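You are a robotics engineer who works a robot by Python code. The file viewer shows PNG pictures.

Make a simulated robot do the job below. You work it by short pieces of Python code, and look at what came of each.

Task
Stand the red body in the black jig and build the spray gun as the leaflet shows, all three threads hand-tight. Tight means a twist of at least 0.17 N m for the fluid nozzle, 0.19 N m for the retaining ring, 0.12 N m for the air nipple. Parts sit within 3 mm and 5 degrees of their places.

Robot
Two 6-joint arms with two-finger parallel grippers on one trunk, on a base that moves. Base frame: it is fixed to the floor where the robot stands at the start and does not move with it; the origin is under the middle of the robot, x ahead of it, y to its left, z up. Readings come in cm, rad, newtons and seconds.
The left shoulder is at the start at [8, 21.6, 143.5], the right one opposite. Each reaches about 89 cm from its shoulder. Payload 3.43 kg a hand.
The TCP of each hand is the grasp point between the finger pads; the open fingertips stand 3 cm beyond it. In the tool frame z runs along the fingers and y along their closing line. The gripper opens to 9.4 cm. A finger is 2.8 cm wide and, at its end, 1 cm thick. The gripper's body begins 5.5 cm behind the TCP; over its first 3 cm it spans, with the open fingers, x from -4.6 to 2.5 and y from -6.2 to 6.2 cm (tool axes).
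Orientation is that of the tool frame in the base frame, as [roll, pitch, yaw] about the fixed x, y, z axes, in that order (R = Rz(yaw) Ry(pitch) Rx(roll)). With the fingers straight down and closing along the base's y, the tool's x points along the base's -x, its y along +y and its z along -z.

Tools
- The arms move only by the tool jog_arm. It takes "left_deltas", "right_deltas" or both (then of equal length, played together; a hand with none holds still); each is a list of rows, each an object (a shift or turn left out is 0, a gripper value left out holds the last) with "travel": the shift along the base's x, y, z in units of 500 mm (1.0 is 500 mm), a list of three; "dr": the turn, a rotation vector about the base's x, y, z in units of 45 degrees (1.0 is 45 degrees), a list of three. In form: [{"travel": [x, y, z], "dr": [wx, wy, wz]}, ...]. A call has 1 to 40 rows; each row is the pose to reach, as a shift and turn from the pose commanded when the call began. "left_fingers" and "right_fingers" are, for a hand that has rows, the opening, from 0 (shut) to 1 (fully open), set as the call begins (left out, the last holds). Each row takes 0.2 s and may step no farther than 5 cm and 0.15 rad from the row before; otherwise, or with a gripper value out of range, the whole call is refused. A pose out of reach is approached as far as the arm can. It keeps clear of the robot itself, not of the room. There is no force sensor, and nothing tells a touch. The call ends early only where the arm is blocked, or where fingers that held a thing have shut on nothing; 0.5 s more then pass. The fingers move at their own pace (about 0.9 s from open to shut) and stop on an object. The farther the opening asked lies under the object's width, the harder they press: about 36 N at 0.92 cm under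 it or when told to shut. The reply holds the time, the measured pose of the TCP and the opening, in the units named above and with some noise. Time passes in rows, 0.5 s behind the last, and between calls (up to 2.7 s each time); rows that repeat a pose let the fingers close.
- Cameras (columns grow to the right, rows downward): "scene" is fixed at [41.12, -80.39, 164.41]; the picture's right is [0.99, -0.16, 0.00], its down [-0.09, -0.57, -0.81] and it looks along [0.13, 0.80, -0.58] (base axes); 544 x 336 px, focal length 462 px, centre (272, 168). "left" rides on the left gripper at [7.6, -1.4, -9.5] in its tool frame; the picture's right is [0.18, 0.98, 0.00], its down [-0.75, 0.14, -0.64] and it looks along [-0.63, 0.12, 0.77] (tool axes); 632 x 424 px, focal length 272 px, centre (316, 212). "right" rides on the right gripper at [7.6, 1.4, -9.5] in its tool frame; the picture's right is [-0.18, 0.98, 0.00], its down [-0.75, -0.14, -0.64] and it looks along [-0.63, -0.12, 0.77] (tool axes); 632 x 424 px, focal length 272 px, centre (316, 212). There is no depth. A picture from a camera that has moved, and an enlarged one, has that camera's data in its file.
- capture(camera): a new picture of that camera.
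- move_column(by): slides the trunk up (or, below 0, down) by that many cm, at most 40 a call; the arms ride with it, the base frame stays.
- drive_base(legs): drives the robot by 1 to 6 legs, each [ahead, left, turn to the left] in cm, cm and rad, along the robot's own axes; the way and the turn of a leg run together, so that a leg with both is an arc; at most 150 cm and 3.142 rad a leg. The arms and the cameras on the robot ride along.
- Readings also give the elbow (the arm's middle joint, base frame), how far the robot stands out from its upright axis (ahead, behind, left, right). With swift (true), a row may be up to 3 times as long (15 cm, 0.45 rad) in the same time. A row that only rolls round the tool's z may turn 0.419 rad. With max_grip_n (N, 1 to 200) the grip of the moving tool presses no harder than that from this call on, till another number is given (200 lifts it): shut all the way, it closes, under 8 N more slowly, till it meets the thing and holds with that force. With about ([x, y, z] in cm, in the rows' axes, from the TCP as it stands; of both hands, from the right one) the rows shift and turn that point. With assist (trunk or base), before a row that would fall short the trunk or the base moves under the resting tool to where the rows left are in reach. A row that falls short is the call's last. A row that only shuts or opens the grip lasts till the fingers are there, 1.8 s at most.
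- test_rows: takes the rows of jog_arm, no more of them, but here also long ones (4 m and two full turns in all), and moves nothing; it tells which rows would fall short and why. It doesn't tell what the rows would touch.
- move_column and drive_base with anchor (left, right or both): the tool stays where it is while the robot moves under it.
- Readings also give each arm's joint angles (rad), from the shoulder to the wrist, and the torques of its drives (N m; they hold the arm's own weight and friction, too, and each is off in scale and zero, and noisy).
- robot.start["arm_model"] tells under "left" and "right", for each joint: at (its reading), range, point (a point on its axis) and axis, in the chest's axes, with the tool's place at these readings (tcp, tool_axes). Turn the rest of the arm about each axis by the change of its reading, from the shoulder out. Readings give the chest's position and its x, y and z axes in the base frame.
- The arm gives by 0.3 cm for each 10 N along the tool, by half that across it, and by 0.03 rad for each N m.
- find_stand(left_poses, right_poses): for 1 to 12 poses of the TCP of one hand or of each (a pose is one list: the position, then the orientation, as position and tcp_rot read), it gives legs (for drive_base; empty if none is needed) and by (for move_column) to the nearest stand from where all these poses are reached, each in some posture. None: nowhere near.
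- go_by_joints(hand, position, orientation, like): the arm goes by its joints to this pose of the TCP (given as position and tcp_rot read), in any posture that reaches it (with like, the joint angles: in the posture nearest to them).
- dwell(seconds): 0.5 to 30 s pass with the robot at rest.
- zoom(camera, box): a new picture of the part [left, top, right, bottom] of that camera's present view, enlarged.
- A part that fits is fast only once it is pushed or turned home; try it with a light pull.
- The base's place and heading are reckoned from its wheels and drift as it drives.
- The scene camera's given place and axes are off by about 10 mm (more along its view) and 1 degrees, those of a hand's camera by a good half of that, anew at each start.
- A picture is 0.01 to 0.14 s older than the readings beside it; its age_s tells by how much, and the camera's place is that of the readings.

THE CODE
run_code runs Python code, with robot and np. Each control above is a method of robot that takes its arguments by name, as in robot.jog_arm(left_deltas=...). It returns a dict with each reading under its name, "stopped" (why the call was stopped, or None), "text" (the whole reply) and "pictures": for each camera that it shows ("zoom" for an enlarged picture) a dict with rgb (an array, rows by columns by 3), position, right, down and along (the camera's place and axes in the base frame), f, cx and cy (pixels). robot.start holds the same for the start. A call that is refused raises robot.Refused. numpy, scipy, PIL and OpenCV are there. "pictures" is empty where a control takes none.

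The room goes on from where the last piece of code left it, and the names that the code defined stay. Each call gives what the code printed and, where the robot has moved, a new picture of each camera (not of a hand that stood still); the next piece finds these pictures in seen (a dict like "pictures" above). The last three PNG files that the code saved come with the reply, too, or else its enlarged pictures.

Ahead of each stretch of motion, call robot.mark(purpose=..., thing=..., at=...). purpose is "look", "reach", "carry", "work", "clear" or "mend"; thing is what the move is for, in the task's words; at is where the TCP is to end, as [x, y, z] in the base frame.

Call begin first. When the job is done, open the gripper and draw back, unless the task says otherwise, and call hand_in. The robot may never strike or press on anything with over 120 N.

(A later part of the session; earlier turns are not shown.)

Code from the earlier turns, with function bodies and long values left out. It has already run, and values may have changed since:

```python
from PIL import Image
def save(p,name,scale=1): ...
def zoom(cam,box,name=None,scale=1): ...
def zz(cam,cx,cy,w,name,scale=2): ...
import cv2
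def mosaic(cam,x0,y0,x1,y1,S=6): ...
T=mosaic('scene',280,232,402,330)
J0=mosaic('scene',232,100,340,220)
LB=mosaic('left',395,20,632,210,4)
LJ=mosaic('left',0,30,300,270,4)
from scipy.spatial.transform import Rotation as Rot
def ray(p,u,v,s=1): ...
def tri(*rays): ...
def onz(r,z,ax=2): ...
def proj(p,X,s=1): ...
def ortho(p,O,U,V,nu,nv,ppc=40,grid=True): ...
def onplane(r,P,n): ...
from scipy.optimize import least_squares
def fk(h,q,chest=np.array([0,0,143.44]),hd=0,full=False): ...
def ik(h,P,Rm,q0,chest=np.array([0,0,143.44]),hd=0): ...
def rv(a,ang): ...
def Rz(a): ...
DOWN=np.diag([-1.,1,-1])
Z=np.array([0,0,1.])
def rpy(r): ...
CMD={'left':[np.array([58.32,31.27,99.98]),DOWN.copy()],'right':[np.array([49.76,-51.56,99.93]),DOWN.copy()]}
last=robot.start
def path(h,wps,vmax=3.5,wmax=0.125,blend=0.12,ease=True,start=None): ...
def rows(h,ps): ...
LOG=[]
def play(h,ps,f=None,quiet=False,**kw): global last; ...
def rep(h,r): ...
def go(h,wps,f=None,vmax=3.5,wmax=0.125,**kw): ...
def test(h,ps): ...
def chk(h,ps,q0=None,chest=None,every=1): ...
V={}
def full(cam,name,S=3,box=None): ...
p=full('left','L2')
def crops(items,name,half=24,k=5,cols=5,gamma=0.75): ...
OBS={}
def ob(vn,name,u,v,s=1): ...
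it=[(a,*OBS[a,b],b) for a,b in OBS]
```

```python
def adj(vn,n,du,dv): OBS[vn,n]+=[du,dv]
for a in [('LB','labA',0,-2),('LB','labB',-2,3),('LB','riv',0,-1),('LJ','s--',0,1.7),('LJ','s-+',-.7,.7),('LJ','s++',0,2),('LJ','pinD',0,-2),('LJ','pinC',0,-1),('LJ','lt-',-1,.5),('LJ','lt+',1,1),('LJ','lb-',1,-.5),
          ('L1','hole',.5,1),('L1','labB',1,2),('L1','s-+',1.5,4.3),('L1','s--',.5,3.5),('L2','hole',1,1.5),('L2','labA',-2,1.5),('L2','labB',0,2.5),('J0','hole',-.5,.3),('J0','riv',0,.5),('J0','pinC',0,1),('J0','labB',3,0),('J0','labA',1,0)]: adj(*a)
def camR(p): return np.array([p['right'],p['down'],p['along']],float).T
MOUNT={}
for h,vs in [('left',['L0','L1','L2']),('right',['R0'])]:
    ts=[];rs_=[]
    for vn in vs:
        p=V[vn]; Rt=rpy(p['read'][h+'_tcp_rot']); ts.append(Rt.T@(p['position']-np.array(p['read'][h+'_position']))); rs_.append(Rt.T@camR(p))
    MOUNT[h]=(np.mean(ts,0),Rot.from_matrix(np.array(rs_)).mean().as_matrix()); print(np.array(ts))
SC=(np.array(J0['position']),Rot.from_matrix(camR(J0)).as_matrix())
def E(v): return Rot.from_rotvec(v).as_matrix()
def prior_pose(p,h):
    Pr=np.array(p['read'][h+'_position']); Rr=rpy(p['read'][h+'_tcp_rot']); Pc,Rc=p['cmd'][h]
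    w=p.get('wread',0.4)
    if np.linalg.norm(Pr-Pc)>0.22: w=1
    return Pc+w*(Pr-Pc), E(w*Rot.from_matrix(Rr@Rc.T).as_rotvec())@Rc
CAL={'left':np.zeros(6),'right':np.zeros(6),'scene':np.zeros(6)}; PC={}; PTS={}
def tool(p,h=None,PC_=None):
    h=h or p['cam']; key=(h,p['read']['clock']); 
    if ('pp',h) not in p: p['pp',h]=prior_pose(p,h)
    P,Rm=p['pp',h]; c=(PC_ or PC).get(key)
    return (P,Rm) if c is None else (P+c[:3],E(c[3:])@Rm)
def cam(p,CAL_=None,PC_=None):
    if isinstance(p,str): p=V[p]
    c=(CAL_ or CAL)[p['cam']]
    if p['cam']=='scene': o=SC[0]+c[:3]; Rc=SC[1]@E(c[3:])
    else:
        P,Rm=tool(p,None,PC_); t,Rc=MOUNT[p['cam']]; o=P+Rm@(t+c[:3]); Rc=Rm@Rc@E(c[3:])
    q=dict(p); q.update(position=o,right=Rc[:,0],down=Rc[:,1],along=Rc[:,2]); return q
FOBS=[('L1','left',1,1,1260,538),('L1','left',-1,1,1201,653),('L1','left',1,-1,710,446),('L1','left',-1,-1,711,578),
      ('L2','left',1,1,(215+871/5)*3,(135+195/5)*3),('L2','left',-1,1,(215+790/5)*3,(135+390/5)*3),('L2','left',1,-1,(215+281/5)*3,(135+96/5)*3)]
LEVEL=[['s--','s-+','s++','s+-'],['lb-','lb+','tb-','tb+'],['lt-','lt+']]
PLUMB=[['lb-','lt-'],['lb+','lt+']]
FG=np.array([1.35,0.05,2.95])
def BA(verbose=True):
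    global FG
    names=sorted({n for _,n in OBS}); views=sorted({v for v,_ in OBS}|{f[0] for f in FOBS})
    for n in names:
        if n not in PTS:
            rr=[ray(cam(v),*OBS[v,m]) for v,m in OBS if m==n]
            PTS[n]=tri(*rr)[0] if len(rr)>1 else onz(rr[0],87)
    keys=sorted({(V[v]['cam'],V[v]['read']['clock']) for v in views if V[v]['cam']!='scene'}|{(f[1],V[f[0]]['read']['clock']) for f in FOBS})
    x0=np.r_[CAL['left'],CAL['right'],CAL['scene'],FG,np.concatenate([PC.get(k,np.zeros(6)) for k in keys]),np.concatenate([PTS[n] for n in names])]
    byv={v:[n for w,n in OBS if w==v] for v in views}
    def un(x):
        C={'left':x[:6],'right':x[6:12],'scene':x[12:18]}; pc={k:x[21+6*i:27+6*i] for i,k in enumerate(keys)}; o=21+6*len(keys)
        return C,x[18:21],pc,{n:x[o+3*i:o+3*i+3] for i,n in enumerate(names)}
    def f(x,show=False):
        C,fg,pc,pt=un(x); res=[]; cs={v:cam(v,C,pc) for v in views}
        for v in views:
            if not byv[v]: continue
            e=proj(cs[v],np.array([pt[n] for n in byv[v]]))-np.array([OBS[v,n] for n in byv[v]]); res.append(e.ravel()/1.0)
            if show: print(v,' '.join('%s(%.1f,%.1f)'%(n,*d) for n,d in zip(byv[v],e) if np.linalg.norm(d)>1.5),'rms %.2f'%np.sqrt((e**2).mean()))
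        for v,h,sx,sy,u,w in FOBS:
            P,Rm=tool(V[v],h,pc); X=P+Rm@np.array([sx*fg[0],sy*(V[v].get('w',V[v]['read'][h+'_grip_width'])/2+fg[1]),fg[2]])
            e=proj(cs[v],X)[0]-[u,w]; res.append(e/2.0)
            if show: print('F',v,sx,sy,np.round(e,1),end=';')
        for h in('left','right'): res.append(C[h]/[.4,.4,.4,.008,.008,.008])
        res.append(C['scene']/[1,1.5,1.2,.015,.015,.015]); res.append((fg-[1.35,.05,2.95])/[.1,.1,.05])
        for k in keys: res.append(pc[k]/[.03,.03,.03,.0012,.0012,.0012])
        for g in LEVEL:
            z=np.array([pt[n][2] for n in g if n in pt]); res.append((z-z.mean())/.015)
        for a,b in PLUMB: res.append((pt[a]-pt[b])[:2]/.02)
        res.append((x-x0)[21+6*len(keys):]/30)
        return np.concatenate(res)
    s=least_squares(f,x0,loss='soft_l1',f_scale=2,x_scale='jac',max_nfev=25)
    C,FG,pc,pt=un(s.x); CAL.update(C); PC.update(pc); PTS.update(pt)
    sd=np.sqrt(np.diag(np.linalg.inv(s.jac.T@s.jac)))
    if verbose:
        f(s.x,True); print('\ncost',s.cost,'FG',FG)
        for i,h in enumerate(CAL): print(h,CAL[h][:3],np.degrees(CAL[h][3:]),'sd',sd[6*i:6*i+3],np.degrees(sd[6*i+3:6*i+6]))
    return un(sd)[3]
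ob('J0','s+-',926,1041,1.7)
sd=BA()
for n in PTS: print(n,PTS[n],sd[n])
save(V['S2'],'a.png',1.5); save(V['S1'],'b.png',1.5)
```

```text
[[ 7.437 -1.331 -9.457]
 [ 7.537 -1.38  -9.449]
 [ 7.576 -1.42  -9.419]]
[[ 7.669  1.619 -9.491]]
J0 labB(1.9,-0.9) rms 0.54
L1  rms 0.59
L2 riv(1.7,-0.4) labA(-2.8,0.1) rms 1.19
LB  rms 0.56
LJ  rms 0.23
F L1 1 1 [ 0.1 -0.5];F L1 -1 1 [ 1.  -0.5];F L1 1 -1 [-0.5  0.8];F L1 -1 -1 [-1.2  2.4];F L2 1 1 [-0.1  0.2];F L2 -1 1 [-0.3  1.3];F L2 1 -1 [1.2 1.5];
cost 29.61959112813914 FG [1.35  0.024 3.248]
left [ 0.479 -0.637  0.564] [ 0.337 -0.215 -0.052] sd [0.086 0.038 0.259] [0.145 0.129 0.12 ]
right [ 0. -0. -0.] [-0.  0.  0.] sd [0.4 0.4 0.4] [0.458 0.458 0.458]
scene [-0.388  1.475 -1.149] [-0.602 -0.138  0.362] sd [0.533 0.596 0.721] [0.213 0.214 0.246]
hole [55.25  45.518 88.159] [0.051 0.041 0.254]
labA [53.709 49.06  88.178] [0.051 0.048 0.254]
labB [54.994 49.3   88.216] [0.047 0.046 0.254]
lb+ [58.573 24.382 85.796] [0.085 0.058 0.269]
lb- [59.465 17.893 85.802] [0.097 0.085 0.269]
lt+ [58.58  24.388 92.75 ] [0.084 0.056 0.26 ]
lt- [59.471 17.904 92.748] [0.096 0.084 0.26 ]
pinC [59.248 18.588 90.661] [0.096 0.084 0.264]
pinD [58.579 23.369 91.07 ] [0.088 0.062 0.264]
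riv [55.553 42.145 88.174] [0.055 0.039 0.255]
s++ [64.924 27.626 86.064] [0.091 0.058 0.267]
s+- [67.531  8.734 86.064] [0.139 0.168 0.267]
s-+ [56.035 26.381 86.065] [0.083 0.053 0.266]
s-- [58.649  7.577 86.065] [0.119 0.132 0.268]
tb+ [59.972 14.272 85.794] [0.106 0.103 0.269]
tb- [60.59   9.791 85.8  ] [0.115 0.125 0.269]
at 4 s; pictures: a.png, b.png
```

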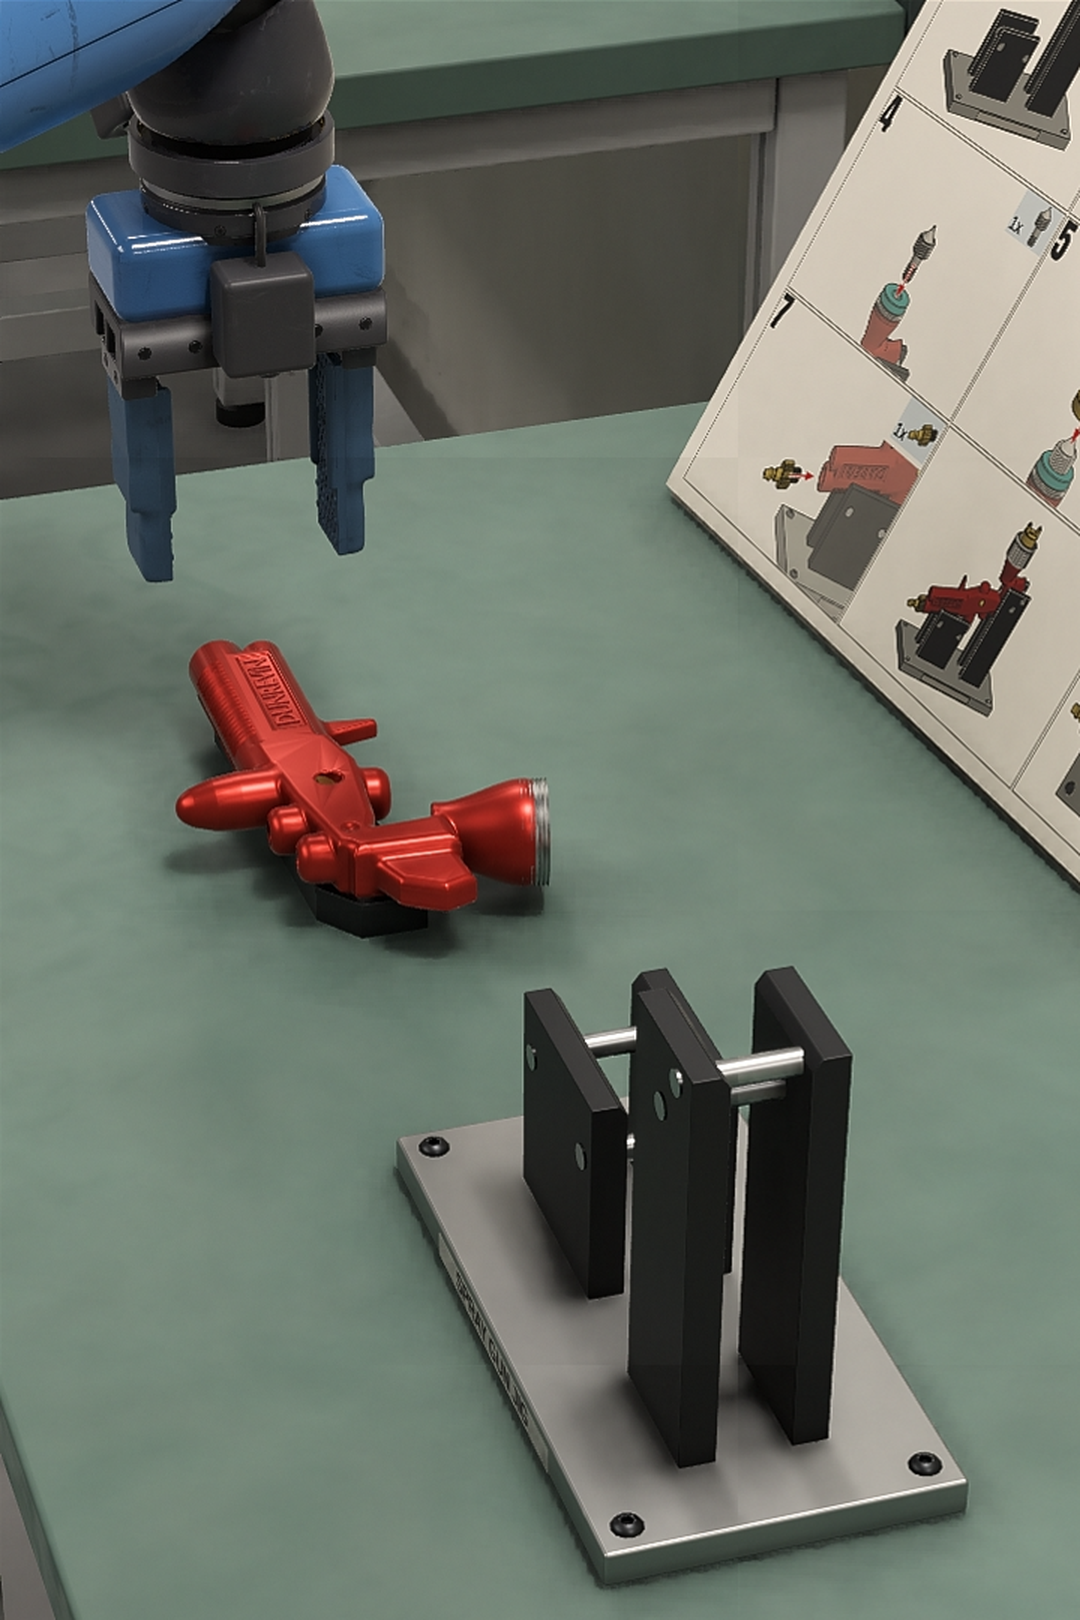

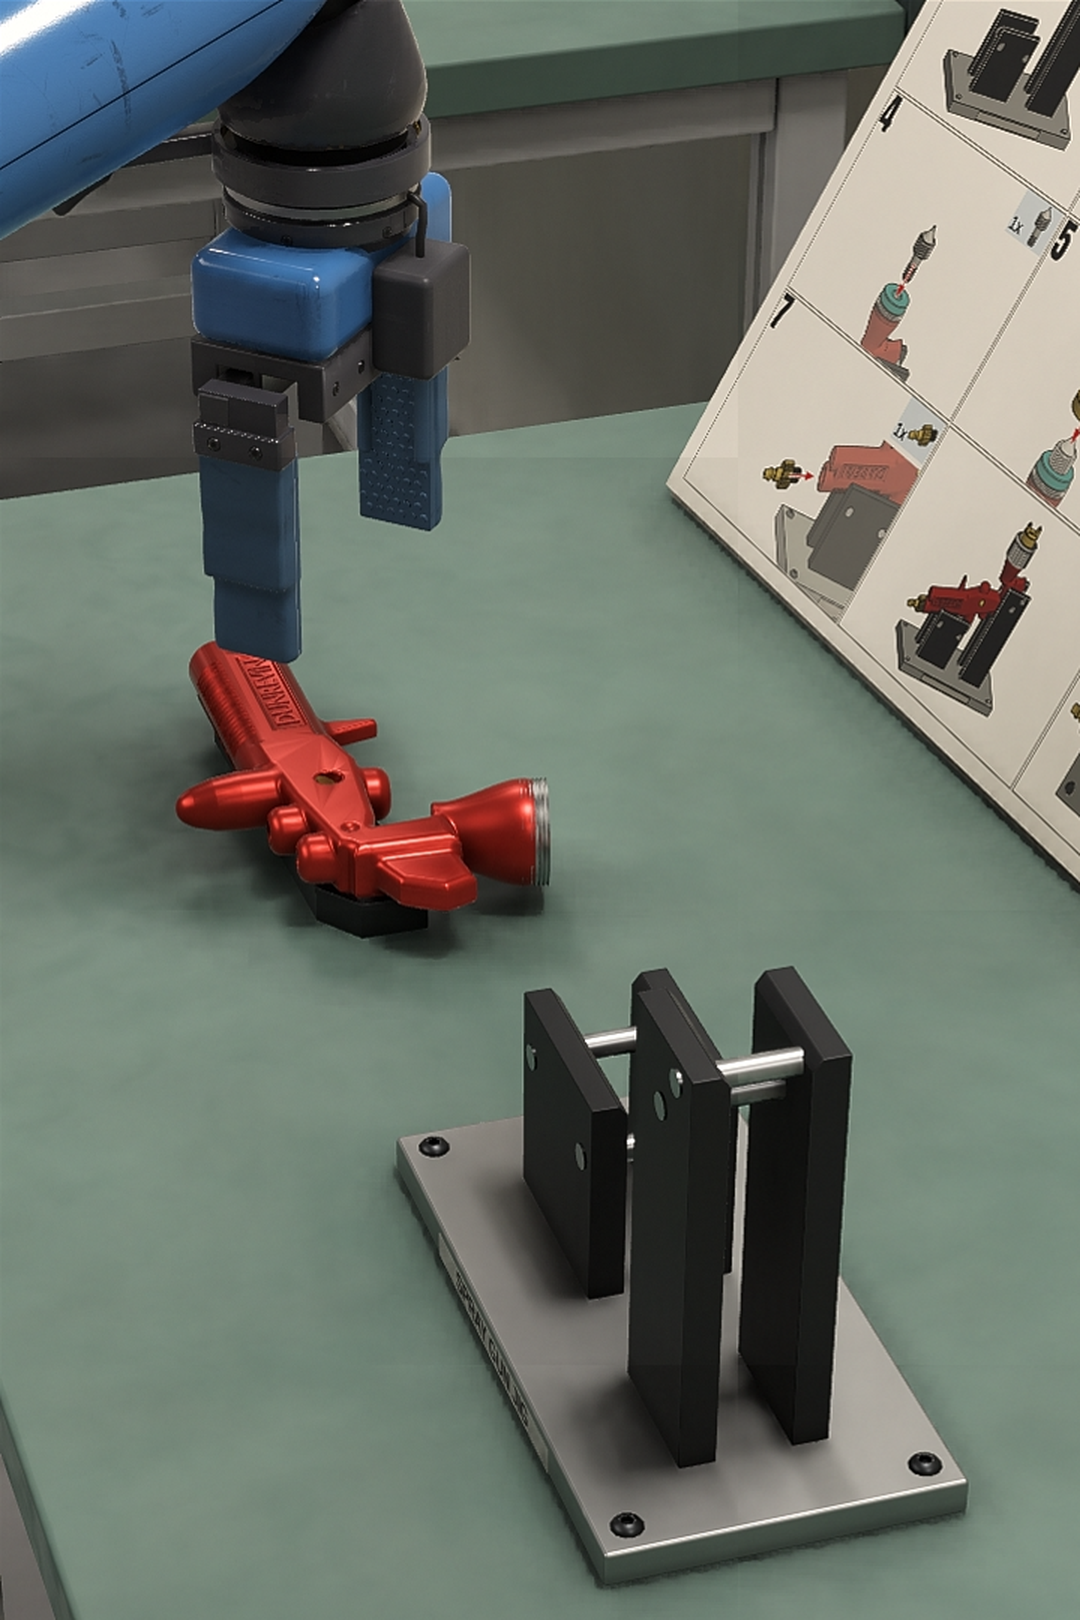

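```python
for vn in ['L0','L1','L2']:
    p=V[vn]; Pc,Rc=p['cmd']['left']; rd=p['read']
    Pk,Rk=fk('left',rd['left_joint angles'],np.array(rd['chest position']))
    print(vn,'cmd',Rc.T@(p['position']-Pc),np.degrees(Rot.from_matrix(Rc.T@camR(p)).as_rotvec()),'fk',Rk.T@(p['position']-Pk),np.degrees(Rot.from_matrix(Rk.T@camR(p)).as_rotvec()),Pk-Pc, rd['robot x, y, heading'])
p=V['R0'];Pc,Rc=p['cmd']['right'];print(Rc.T@(p['position']-Pc),np.degrees(Rot.from_matrix(Rc.T@camR(p)).as_rotvec()))
print(last['text'])
it=[]
for vn in ['J0','S1','S2']:
    P,Rm=tool(V[vn],'left'); w=V[vn]['read']['left_grip_width']
    for sx in(1,-1):
        for sy in (1,-1):
            it.append((vn,*proj(cam(vn),P+Rm@[sx*FG[0],sy*(w/2+FG[1]),FG[2]])[0],f'{sx},{sy}'))
crops(it,'a.png',cols=4)
```

```text
L0 cmd [ 7.52 -1.43 -9.49] [-33.314 -27.41   75.931] fk [ 7.651 -1.461 -9.465] [-33.189 -27.361  76.076] [0.149 0.051 0.042] [0.11, -0.06, 0.003]
L1 cmd [ 7.461 -1.391 -9.43 ] [-33.137 -27.507  75.884] fk [ 7.473 -1.493 -9.521] [-33.24  -27.643  76.008] [ 0.053  0.102 -0.11 ] [0.11, -0.06, 0.003]
L2 cmd [ 7.623 -1.404 -9.52 ] [-33.131 -27.547  75.741] fk [ 7.578 -1.436 -9.499] [-33.242 -27.558  75.955] [0.025 0.061 0.012] [0.11, -0.06, 0.003]
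[ 7.59  1.55 -9.43] [-29.01  -34.887  96.056]
clock: 4.2
left_position: [53.6, 55.26, 95.59]
left_tcp_rot: [-3.139, -0.001, 1.718]
left_grip_width: 6.03
left_joint angles: [0.635, 0.644, 0.0, 1.021, -0.002, -1.667, -2.058]
left_joint torques: [-0.39, 20.14, 0.72, 7.43, 0.07, -0.19, 0.06]
left_elbow: [28.03, 36.19, 116.61]
right_position: [49.85, -51.64, 99.84]
right_tcp_rot: [-3.141, 0.0, -3.141]
right_grip_width: 9.41
right_joint angles: [0.621, 0.489, 0.0, 1.426, 0.0, -1.915, -0.621]
right_joint torques: [-1.28, 15.65, -2.39, 5.41, 0.06, 0.28, -0.41]
right_elbow: [24.46, -33.39, 113.03]
left joints allow a turn about the tool's z of: [0.873, -5.061]
trunk travel left (down, up): [-76.6, 7.4]
robot x, y, heading: [0.11, -0.06, 0.003]
stands out: [59.0, 33.2, 65.3, 57.7]
chest position: [0.08, 0.05, 143.44]
chest axes: [[1.0, 0.0, -0.0002], [0.0, 1.0, 0.0001], [0.0002, -0.0001, 1.0]]
at 4 s; pictures: a.png
```

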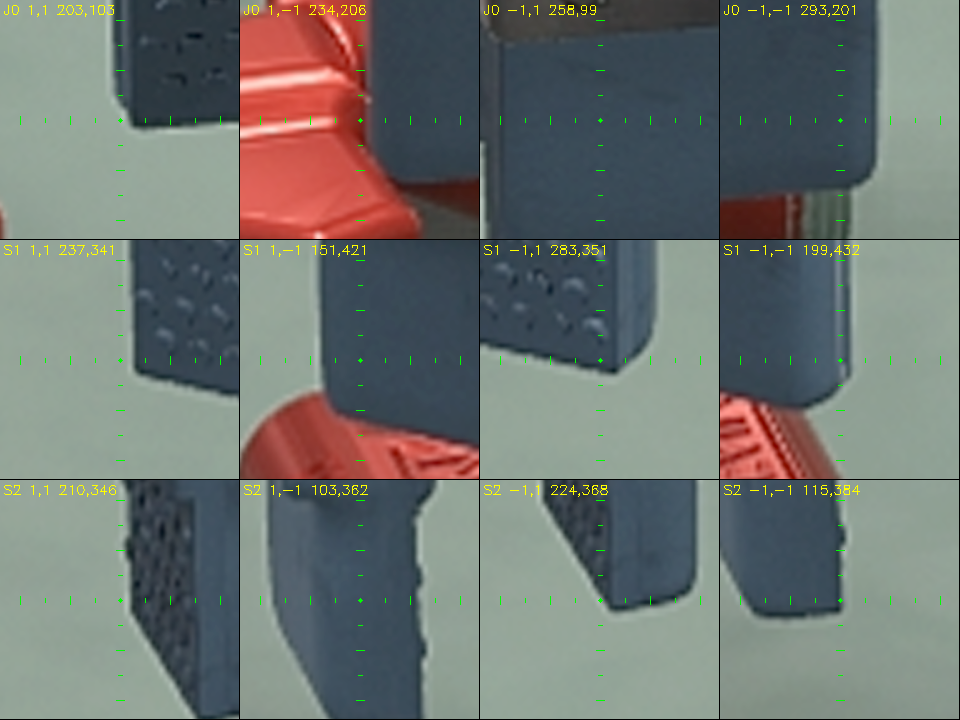

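```python
p=robot.capture(camera='right')['pictures']['right']
np.set_printoptions(precision=4)
print(p['position'],V['R0']['position'],p['along'],V['R0']['along'],p['right'],V['R0']['right'])
np.set_printoptions(precision=3)
for l in [robot.start]+[l[2] for l in LOG]: print(l['right_position'],l['right_tcp_rot'],l['right_joint angles'],l['right_joint torques'],l['right_grip_width'])
for vn in ['L0','L1','L2']:
    p=V[vn]; rd=p['read']; Rt=rpy(rd['left_tcp_rot']); print(Rt.T@(p['position']-rd['left_position']),np.degrees(Rot.from_matrix(Rt.T@camR(p)).as_rotvec()))
Rn=Rot.from_matrix(np.array([[.18,.98,0],[-.75,.14,-.64],[-.63,.12,.77]]).T); print(np.degrees(Rn.as_rotvec()))
```

```text
[ 42.19 -50.02 109.33] [ 42.17 -50.01 109.36] [ 0.6311 -0.1177 -0.7668] [ 0.6313 -0.1177 -0.7666] [0.1842 0.9829 0.0007] [0.1842 0.9829 0.0006]
[49.84, -51.63, 99.87] [-3.141, 0.0, -3.141] [0.623, 0.487, 0.0, 1.428, 0.0, -1.916, -0.623] [-1.26, 15.56, -2.25, 5.34, 0.05, 0.27, -0.4] 9.41
[49.86, -51.64, 99.83] [-3.141, 0.0, -3.141] [0.621, 0.489, 0.0, 1.426, 0.0, -1.915, -0.621] [-1.26, 15.72, -2.36, 5.2, 0.06, 0.27, -0.39] 9.41
[49.85, -51.64, 99.84] [-3.141, 0.0, -3.141] [0.621, 0.489, 0.0, 1.426, 0.0, -1.915, -0.621] [-1.28, 15.65, -2.39, 5.41, 0.06, 0.28, -0.41] 9.41
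[ 7.437 -1.331 -9.457] [-33.258 -27.432  76.205]
[ 7.537 -1.38  -9.449] [-33.133 -27.537  76.015]
[ 7.576 -1.42  -9.419] [-33.27  -27.545  75.901]
[-33.223 -27.544  76.033]
at 4 s; pictures: none, as the robot has not moved
```

```python
def nomR(s):
    a=np.radians(10.58)*s; t=np.radians(39.95)
    right=np.array([np.sin(a),np.cos(a),0]); fw=np.array([-np.cos(a),np.sin(a),0])
    al=fw*np.sin(t)+Z*np.cos(t); return np.array([right,np.cross(al,right),al]).T
MOUNT={'left':(np.array([7.57,-1.41,-9.48]),nomR(1)),'right':(np.array([7.57,1.41,-9.48]),nomR(-1))}
print(MOUNT['left'][1].T)
def prior_pose(p,h):
    rd=p['read']; Ps=[np.array(rd[h+'_position'])]; Rs=[rpy(rd[h+'_tcp_rot'])]; w=[1]
    if p['cam']==h:
        Rm=Rot.from_matrix(camR(p)@MOUNT[h][1].T).as_matrix(); Ps.append(p['position']-Rm@MOUNT[h][0]); Rs.append(Rm); w.append(1)
    Pc,Rc=p['cmd'][h]
    if np.linalg.norm(np.mean(Ps,0)-Pc)<0.2 and Rot.from_matrix(Rs[0]@Rc.T).magnitude()<.009: Ps.append(Pc); Rs.append(Rc); w.append(1.5)
    return np.average(Ps,0,w),Rot.from_matrix(np.array(Rs)).mean(w).as_matrix()
for p in V.values():
    for k in [k for k in p if isinstance(k,tuple)]: del p[k]
for i,du,dv in [(0,2,1.5),(4,2.8,2.3),(6,3,2.7),(8,2,2),(10,2,2.5),(11,0,2.5)]:
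    vn,u,v,l=it[i]; sx,sy=map(int,l.split(',')); FOBS.append((vn,'left',sx,sy,u+du,v+dv))
import inspect
def BA(verbose=True,nfev=20):
    global FG
    names=sorted({n for _,n in OBS}); views=sorted({v for v,_ in OBS}|{f[0] for f in FOBS})
    for n in names:
        if n not in PTS:
            rr=[ray(cam(v),*OBS[v,m]) for v,m in OBS if m==n]
            PTS[n]=tri(*rr)[0] if len(rr)>1 else onz(rr[0],87)
    keys=sorted({(V[v]['cam'],V[v]['read']['clock']) for v in views if V[v]['cam']!='scene'}|{(f[1],V[f[0]]['read']['clock']) for f in FOBS})
    x0=np.r_[CAL['left'],CAL['right'],CAL['scene'],FG,np.concatenate([PC.get(k,np.zeros(6)) for k in keys]),np.concatenate([PTS[n] for n in names])]
    byv={v:[n for w,n in OBS if w==v] for v in views}
    rob=lambda e: e/(1+(e/2.5)**2)**.25
    def un(x):
        C={'left':x[:6],'right':x[6:12],'scene':x[12:18]}; pc={k:x[21+6*i:27+6*i] for i,k in enumerate(keys)}; o=21+6*len(keys)
        return C,x[18:21],pc,{n:x[o+3*i:o+3*i+3] for i,n in enumerate(names)}
    cache={}
    def f(x,show=False):
        C,fg,pc,pt=un(x); res=[]; cs={}
        for v in views:
            kk=(C[V[v]['cam']].tobytes(),pc.get((V[v]['cam'],V[v]['read']['clock']),x[:0]).tobytes())
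            if v not in cache or cache[v][0]!=kk: cache[v]=(kk,cam(v,C,pc))
            cs[v]=cache[v][1]
            if not byv[v]: continue
            e=proj(cs[v],np.array([pt[n] for n in byv[v]]))-np.array([OBS[v,n] for n in byv[v]]); res.append(rob(e.ravel()/0.8))
            if show: print(v,' '.join('%s(%.1f,%.1f)'%(n,*d) for n,d in zip(byv[v],e) if np.linalg.norm(d)>1.5),'rms %.2f'%np.sqrt((e**2).mean()))
        for v,h,sx,sy,u,w in FOBS:
            P,Rm=tool(V[v],h,pc); X=P+Rm@np.array([sx*fg[0],sy*(V[v].get('w',V[v]['read'][h+'_grip_width'])/2+fg[1]),fg[2]])
            e=proj(cs[v],X)[0]-[u,w]; res.append(rob(e/(0.8 if V[v]['cam']=='scene' else 1.5)))
            if show and np.linalg.norm(e)>1.5: print('F',v,sx,sy,np.round(e,1),end=';')
        for h in('left','right'): res.append(C[h]/[.5,.5,.5,.008,.008,.008])
        res.append(C['scene']/[1,1.5,1.2,.015,.015,.015]); res.append((fg-[1.35,.05,2.98])/[.1,.1,.02])
        for k in keys: res.append(pc[k]/[.035,.035,.035,.0012,.0012,.0012])
        for g in LEVEL:
            z=np.array([pt[n][2] for n in g if n in pt]); res.append((z-z.mean())/.015)
        for a,b in PLUMB: res.append((pt[a]-pt[b])[:2]/.02)
        res.append((x-x0)[21+6*len(keys):]/30)
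        return np.concatenate(res)
    s=least_squares(f,x0,x_scale='jac',max_nfev=nfev)
    C,FG,pc,pt=un(s.x); CAL.update(C); PC.update(pc); PTS.update(pt)
    sd=np.sqrt(np.diag(np.linalg.inv(s.jac.T@s.jac)))
    if verbose:
        f(s.x,True); print('\ncost',s.cost,'FG',FG)
        for i,h in enumerate(CAL): print(h,CAL[h][:3],np.degrees(CAL[h][3:]),'sd',sd[6*i:6*i+3],np.degrees(sd[6*i+3:6*i+6]))
    return un(sd)[3]
sd=BA()
for n in PTS: print(n,PTS[n],sd[n])
print(PC)
uJ=PTS['s-+']-PTS['s--']+PTS['s++']-PTS['s+-']; uJ[2]=0; uJ/=np.linalg.norm(uJ); wJ=np.cross(uJ,Z); P0=PTS['lb-'].copy()
print(uJ,np.degrees(np.arctan2(-uJ[0],uJ[1])))
def JJ(X): X=np.array(X); return np.array([(X-P0)@uJ,(X-P0)@wJ,X[2]])
def XJ(u,w,z): return P0*[1,1,0]+u*uJ+w*wJ+z*Z
for n in ['pinC','pinD','lt-','lt+','tb-','tb+','s--','s++']: print(n,JJ(PTS[n]))
c=cam('J0'); wp=(JJ(PTS['pinC'])[1]+JJ(PTS['pinD'])[1])/2
for n,a,w in [('pinA',(642,612),wp),('pinB',(626,640),wp),('tall top -y',(665,616),0),('tall top +y',(601,514),0)]: print(n,JJ(onplane(ray(c,*a,1.7),P0+w*wJ,wJ)))
for n,a in [('t1',(648,1051)),('t2',(688,1044)),('t3',(776,1025)),('t4',(815,1019)),('l1',(545,860)),('l2',(584,853)),('l4',(705,830))]: print(n,JJ(onz(ray(c,*a,1.7),P0[2])))
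for n,a in [('l2',(970,339)),('l3',(983,444)),('l4',(990,487)),('t2',(482,318))]: print(n,JJ(onz(ray(cam('LJ'),*a),P0[2])))
X=onz(ray(c,563,1152,1.7),P0[2]); print('table',onplane(ray(c,562,1184,1.7),X,uJ))
zm=PTS['labA'][2]-1.1
ims=[ortho(cam(v),[65,58,zm],[0,-1,0],[-1,0,0],22,17,55) for v in ['LB','L1','L2']]
Image.fromarray(ims[1]).save('a.png')
ms=[((im[...,0].astype(int)-im[...,1])>15)*255 for im in ims]
Image.fromarray(np.stack(ms,-1).astype(np.uint8)).save('b.png')
```

```text
[[ 0.184  0.983  0.   ]
 [-0.754  0.141 -0.642]
 [-0.631  0.118  0.767]]
J0 labB(2.2,-0.7) rms 0.57
L1  rms 0.58
L2 labA(-3.2,0.3) rms 1.27
LB  rms 0.52
LJ  rms 0.21

cost 25.37868368674106 FG [1.359 0.076 2.98 ]
left [ 0.514 -0.616  0.164] [ 0.441 -0.204 -0.064] sd [0.041 0.033 0.055] [0.123 0.111 0.092]
right [-0. -0. -0.] [-0. -0.  0.] sd [0.5 0.5 0.5] [0.458 0.458 0.458]
scene [-0.469  1.358 -0.816] [-0.542 -0.123  0.19 ] sd [0.363 0.398 0.462] [0.136 0.15  0.158]
hole [55.202 45.544 88.554] [0.03  0.03  0.046]
labA [53.649 49.088 88.574] [0.032 0.032 0.045]
labB [54.942 49.334 88.608] [0.03  0.031 0.046]
lb+ [58.542 24.372 86.223] [0.054 0.051 0.077]
lb- [59.442 17.877 86.232] [0.064 0.07  0.077]
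lt+ [58.55 24.38 93.18] [0.052 0.049 0.06 ]
lt- [59.449 17.891 93.178] [0.062 0.069 0.061]
pinC [59.226 18.573 91.089] [0.062 0.068 0.069]
pinD [58.551 23.359 91.496] [0.055 0.053 0.068]
riv [55.509 42.165 88.57 ] [0.032 0.03  0.048]
s++ [64.897 27.626 86.486] [0.066 0.05  0.076]
s+- [67.539  8.751 86.486] [0.101 0.126 0.076]
s-+ [56.002 26.372 86.485] [0.052 0.048 0.072]
s-- [58.64   7.543 86.488] [0.081 0.104 0.077]
tb+ [59.956 14.252 86.221] [0.072 0.083 0.077]
tb- [60.58   9.768 86.23 ] [0.079 0.098 0.078]
{('left', 0.0): array([ 0.017, -0.017, -0.005, -0.001, -0.001, -0.001]), ('left', 1.9): array([ 0.016,  0.037, -0.011,  0.001,  0.   , -0.   ]), ('left', 4.2): array([-0.032, -0.021,  0.017, -0.   ,  0.   ,  0.   ])}
[-0.139  0.99   0.   ] 7.971319791681055
pinC [ 0.719 -0.118 91.089]
pinD [ 5.552 -0.123 91.496]
lt- [ 0.012  0.009 93.178]
lt+ [ 6.564  0.018 93.18 ]
tb- [-8.189  0.002 86.23 ]
tb+ [-3.661  0.006 86.221]
s-- [-10.123  -2.227  86.488]
s++ [ 8.898  6.754 86.486]
pinA [-7.148 -0.12  99.135]
pinB [-6.096 -0.12  97.602]
tall top -y [-8.387 -0.    99.825]
tall top +y [-3.746  0.    99.739]
t1 [-8.164  0.03  86.232]
t2 [-8.208  1.087 86.232]
t3 [-8.17   3.476 86.232]
t4 [-8.243  4.508 86.232]
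l1 [ 0.032  0.007 86.232]
l2 [ 0.01   1.095 86.232]
l4 [-0.006  4.516 86.232]
l2 [ 6.546  1.076 86.232]
l3 [ 6.538  3.459 86.232]
l4 [ 6.574  4.526 86.232]
t2 [-3.658  1.11  86.232]
table [57.775  6.381 85.18 ]
at 4 s; pictures: a.png, b.png
```

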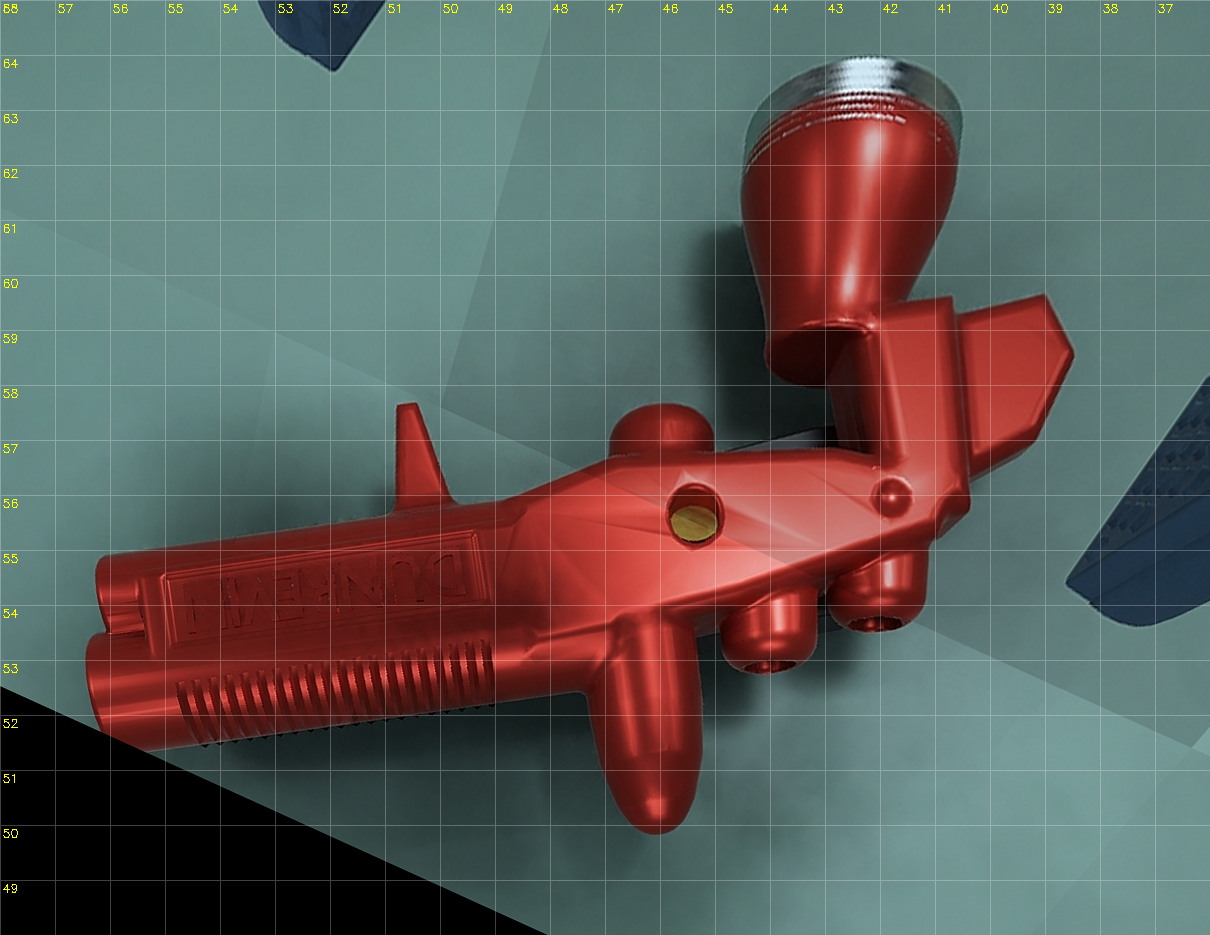

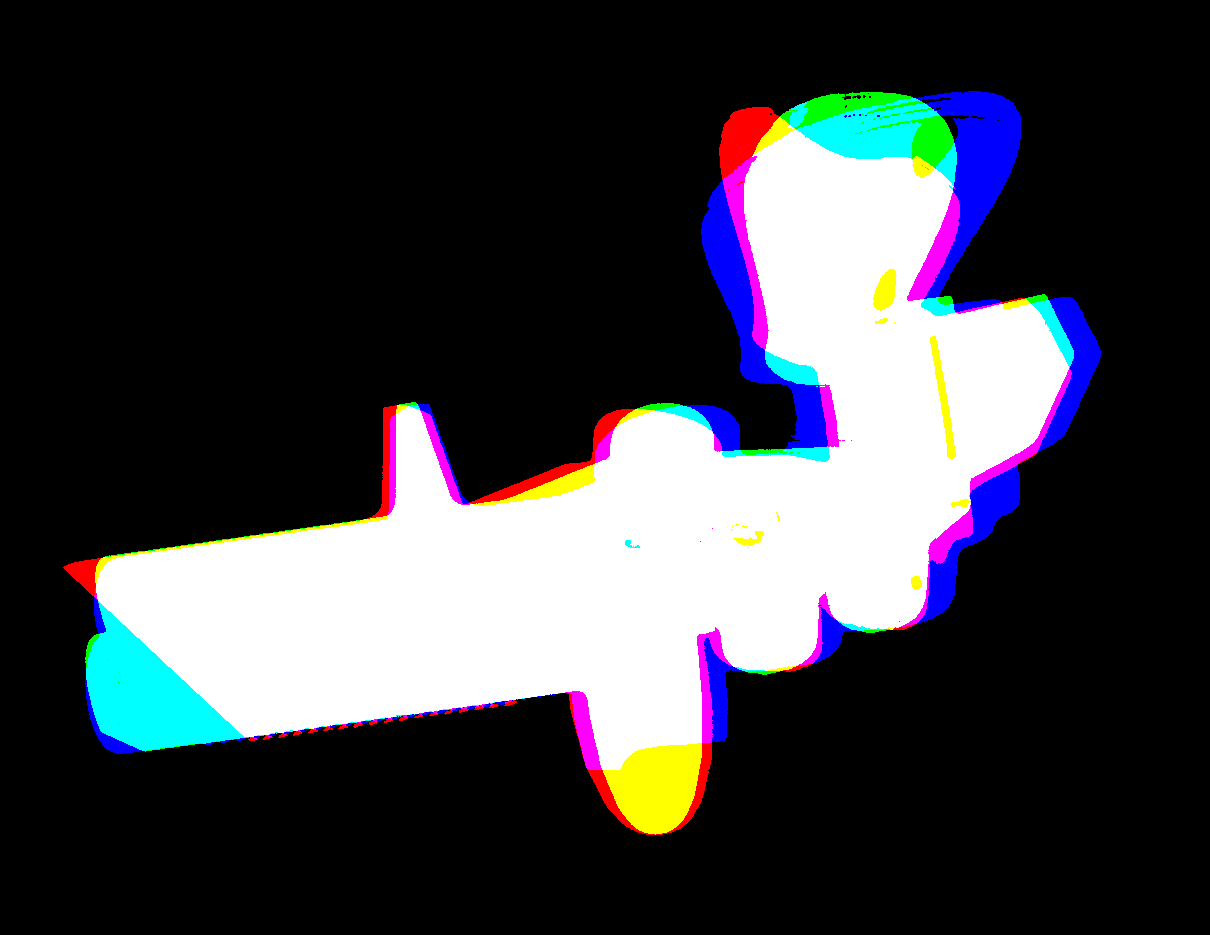

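```python
from scipy import ndimage as ndi
m=(ms[1]>0)&((ms[2]>0)|(ms[0]>0)); m|=(ms[2]>0)&(np.arange(m.shape[1])[None]<150)&(np.arange(m.shape[0])[:,None]>720)&(np.arange(m.shape[1])[None]>103)
m=ndi.binary_fill_holes(ndi.binary_closing(m,iterations=3)); BM=m
DT=(ndi.distance_transform_edt(~m)-ndi.distance_transform_edt(m))/55
pins=np.array([[-7.15,99.1],[-6.1,97.58],[0.72,91.09],[5.55,91.5]])
def j2l(uz,x):  # jig (u,z) -> lying (x,y)
    th=np.radians(x[2]); a=uz[:,1]-x[1]; b=uz[:,0]-x[0]
    return np.stack([56+a*np.cos(th)-b*np.sin(th),44+a*np.sin(th)+b*np.cos(th)],1)
def l2j(xy,x):
    th=np.radians(x[2]); d=np.atleast_2d(xy)-[56,44]
    return np.stack([x[0]-d[:,0]*np.sin(th)+d[:,1]*np.cos(th),x[1]+d[:,0]*np.cos(th)+d[:,1]*np.sin(th)],1)
px=lambda xy: np.stack([(58-xy[:,1])*55,(65-xy[:,0])*55],1)
def dist(x): p=px(j2l(pins,x)); return ndi.map_coordinates(DT,[p[:,1],p[:,0]],order=1)
for th in [-2,-4,-5,-6,-7,-8,-10]:
    s=least_squares(lambda y:dist([y[0],y[1],th])-.42,[-2.2,96.8],diff_step=1e-3); print(th,s.x,s.fun)
s=least_squares(lambda y:dist(y)-.42,[-2.2,96.8,-5],diff_step=1e-3); print(s.x,s.fun); FIT=s.x
im=ims[1].copy()
for p in px(j2l(pins,s.x)): cv2.circle(im,(int(p[0]),int(p[1])),22,(255,255,0),2)
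for poly in [[[0,88],[0,93.18],[6.55,93.18],[6.55,88]],[[-8.2,88],[-8.2,99.75],[-3.66,99.75],[-3.66,88]]]:
    cv2.polylines(im,[px(j2l(np.array(poly),s.x)).astype(np.int32)],False,(0,0,0),2)
Image.fromarray(im).save('a.png')
zoom('left',[330,245,400,292+8],'b.png',2)
zz('scene',268,130,60,'c.png')
```

```text
-2 [-1.824 96.9  ] [-0.32  -0.306 -0.402  0.582]
-4 [-1.843 96.93 ] [-0.189 -0.156 -0.25   0.319]
-5 [-1.876 96.947] [-0.144 -0.089 -0.141  0.188]
-6 [-1.876 96.97 ] [-0.076 -0.002 -0.06   0.058]
-7 [-1.884 96.991] [-0.011  0.079  0.02  -0.075]
-8 [-1.927 97.121] [ 0.047  0.14   0.189 -0.11 ]
-10 [-1.91  97.263] [ 0.211  0.171  0.382 -0.277]
[-1.877 96.979 -6.5  ] [-0.041  0.039 -0.023 -0.01 ]
at 4 s; pictures: a.png, b.png, c.png
```

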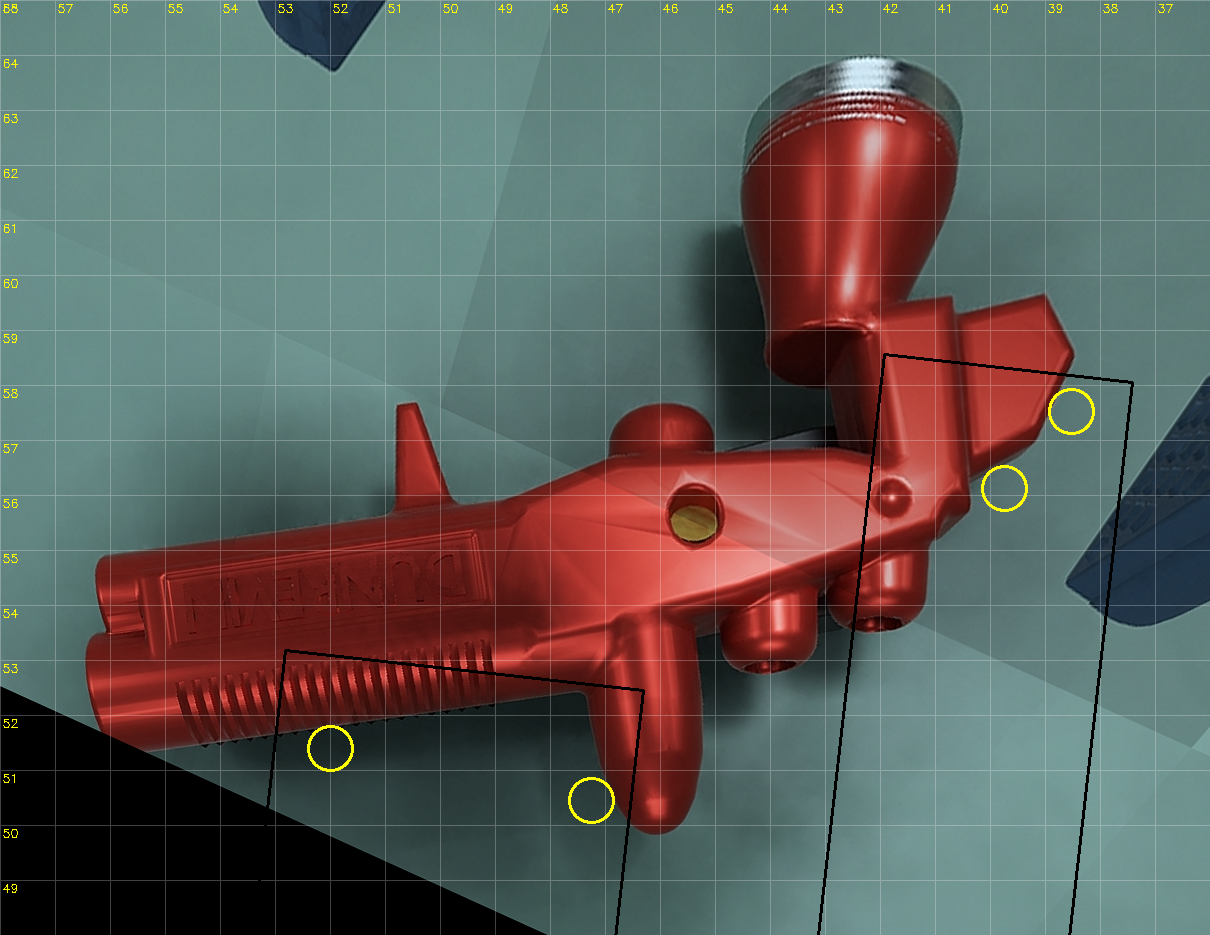

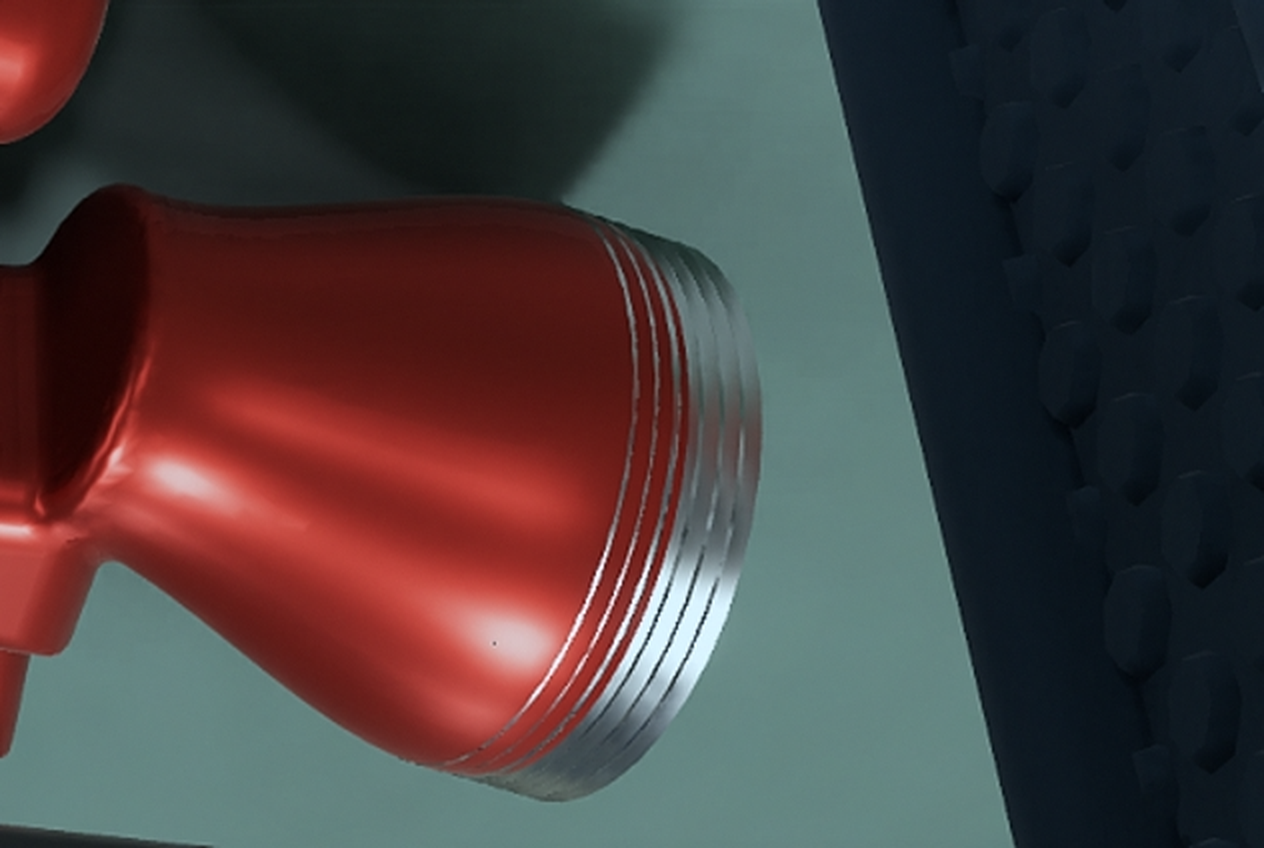

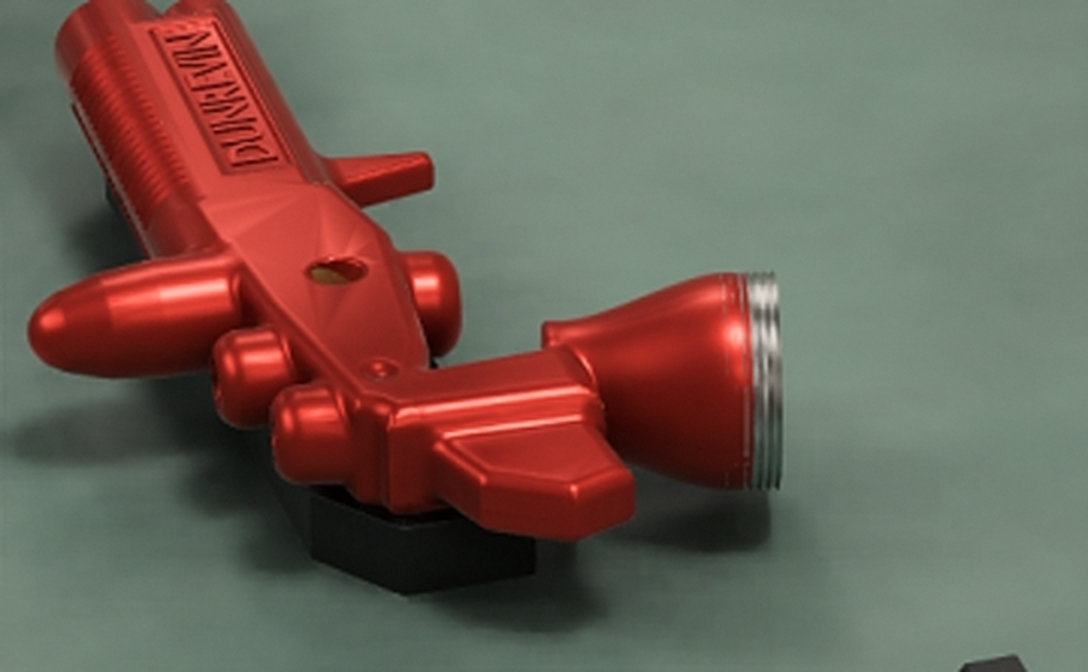

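```python
Rg=Rz(-81.9)@DOWN; Pg=np.array([53.17,55.31,89.45])
r=go('left',[(Pg,Rg)],vmax=2.0)
def grip(h,w,**kw): return play(h,[(CMD[h][0],CMD[h][1])],f=w,**kw)
full('left','L3',3,(160,60,480,310))
r=grip('left',0)
full('left','L4',3,(160,60,480,310))
robot.mark(purpose='carry',thing='red body',at=[58.5,26.8,92.9])
hdir=Rg[:,0]
r=go('left',[(Pg+[0,0,1.5],Rg),(Pg+[0,0,4],rv(hdir,-20)@Rg)],vmax=1.2)
full('left','L5',3,(160,60,480,310))
Image.fromarray(np.hstack([V[k]['rgb'][:,200:800] for k in('L3','L4','L5')])).save('a.png')
zz('scene',255,110,120,'b.png');
```

```text
t 5.8 stop None pos [53.19, 55.3, 89.41] err [ 0.02 -0.01 -0.04] rot err [ 0.     0.004 -0.002] w 6.03
  q [0.641, 0.667, 0.0, 0.789, -0.002, -1.459, -2.072] tau [-1.17, 19.17, 0.77, 7.39, -0.02, -0.36, 0.19] chest [0.1, 0.08, 143.44]
t 7.3 stop None pos [53.24, 55.31, 89.42] err [ 0.07  0.   -0.03] rot err [ 0.     0.005 -0.002] w 3.53
  q [0.641, 0.667, 0.0, 0.787, -0.002, -1.457, -2.072] tau [-0.54, 20.94, 1.06, 7.45, -0.05, -0.22, 0.19] chest [0.12, 0.09, 143.44]
t 9.2 stop None pos [53.23, 55.32, 93.46] err [0.06 0.01 0.01] rot err [0.007 0.001 0.004] w 3.53
  q [0.705, 0.424, 0.0, 1.288, 0.178, -1.414, -2.135] tau [-0.49, 19.58, 0.36, 10.09, 0.7, 0.18, 0.25] chest [0.1, -0.02, 143.57]
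at 9 s; pictures: scene, left, a.png, b.png
```

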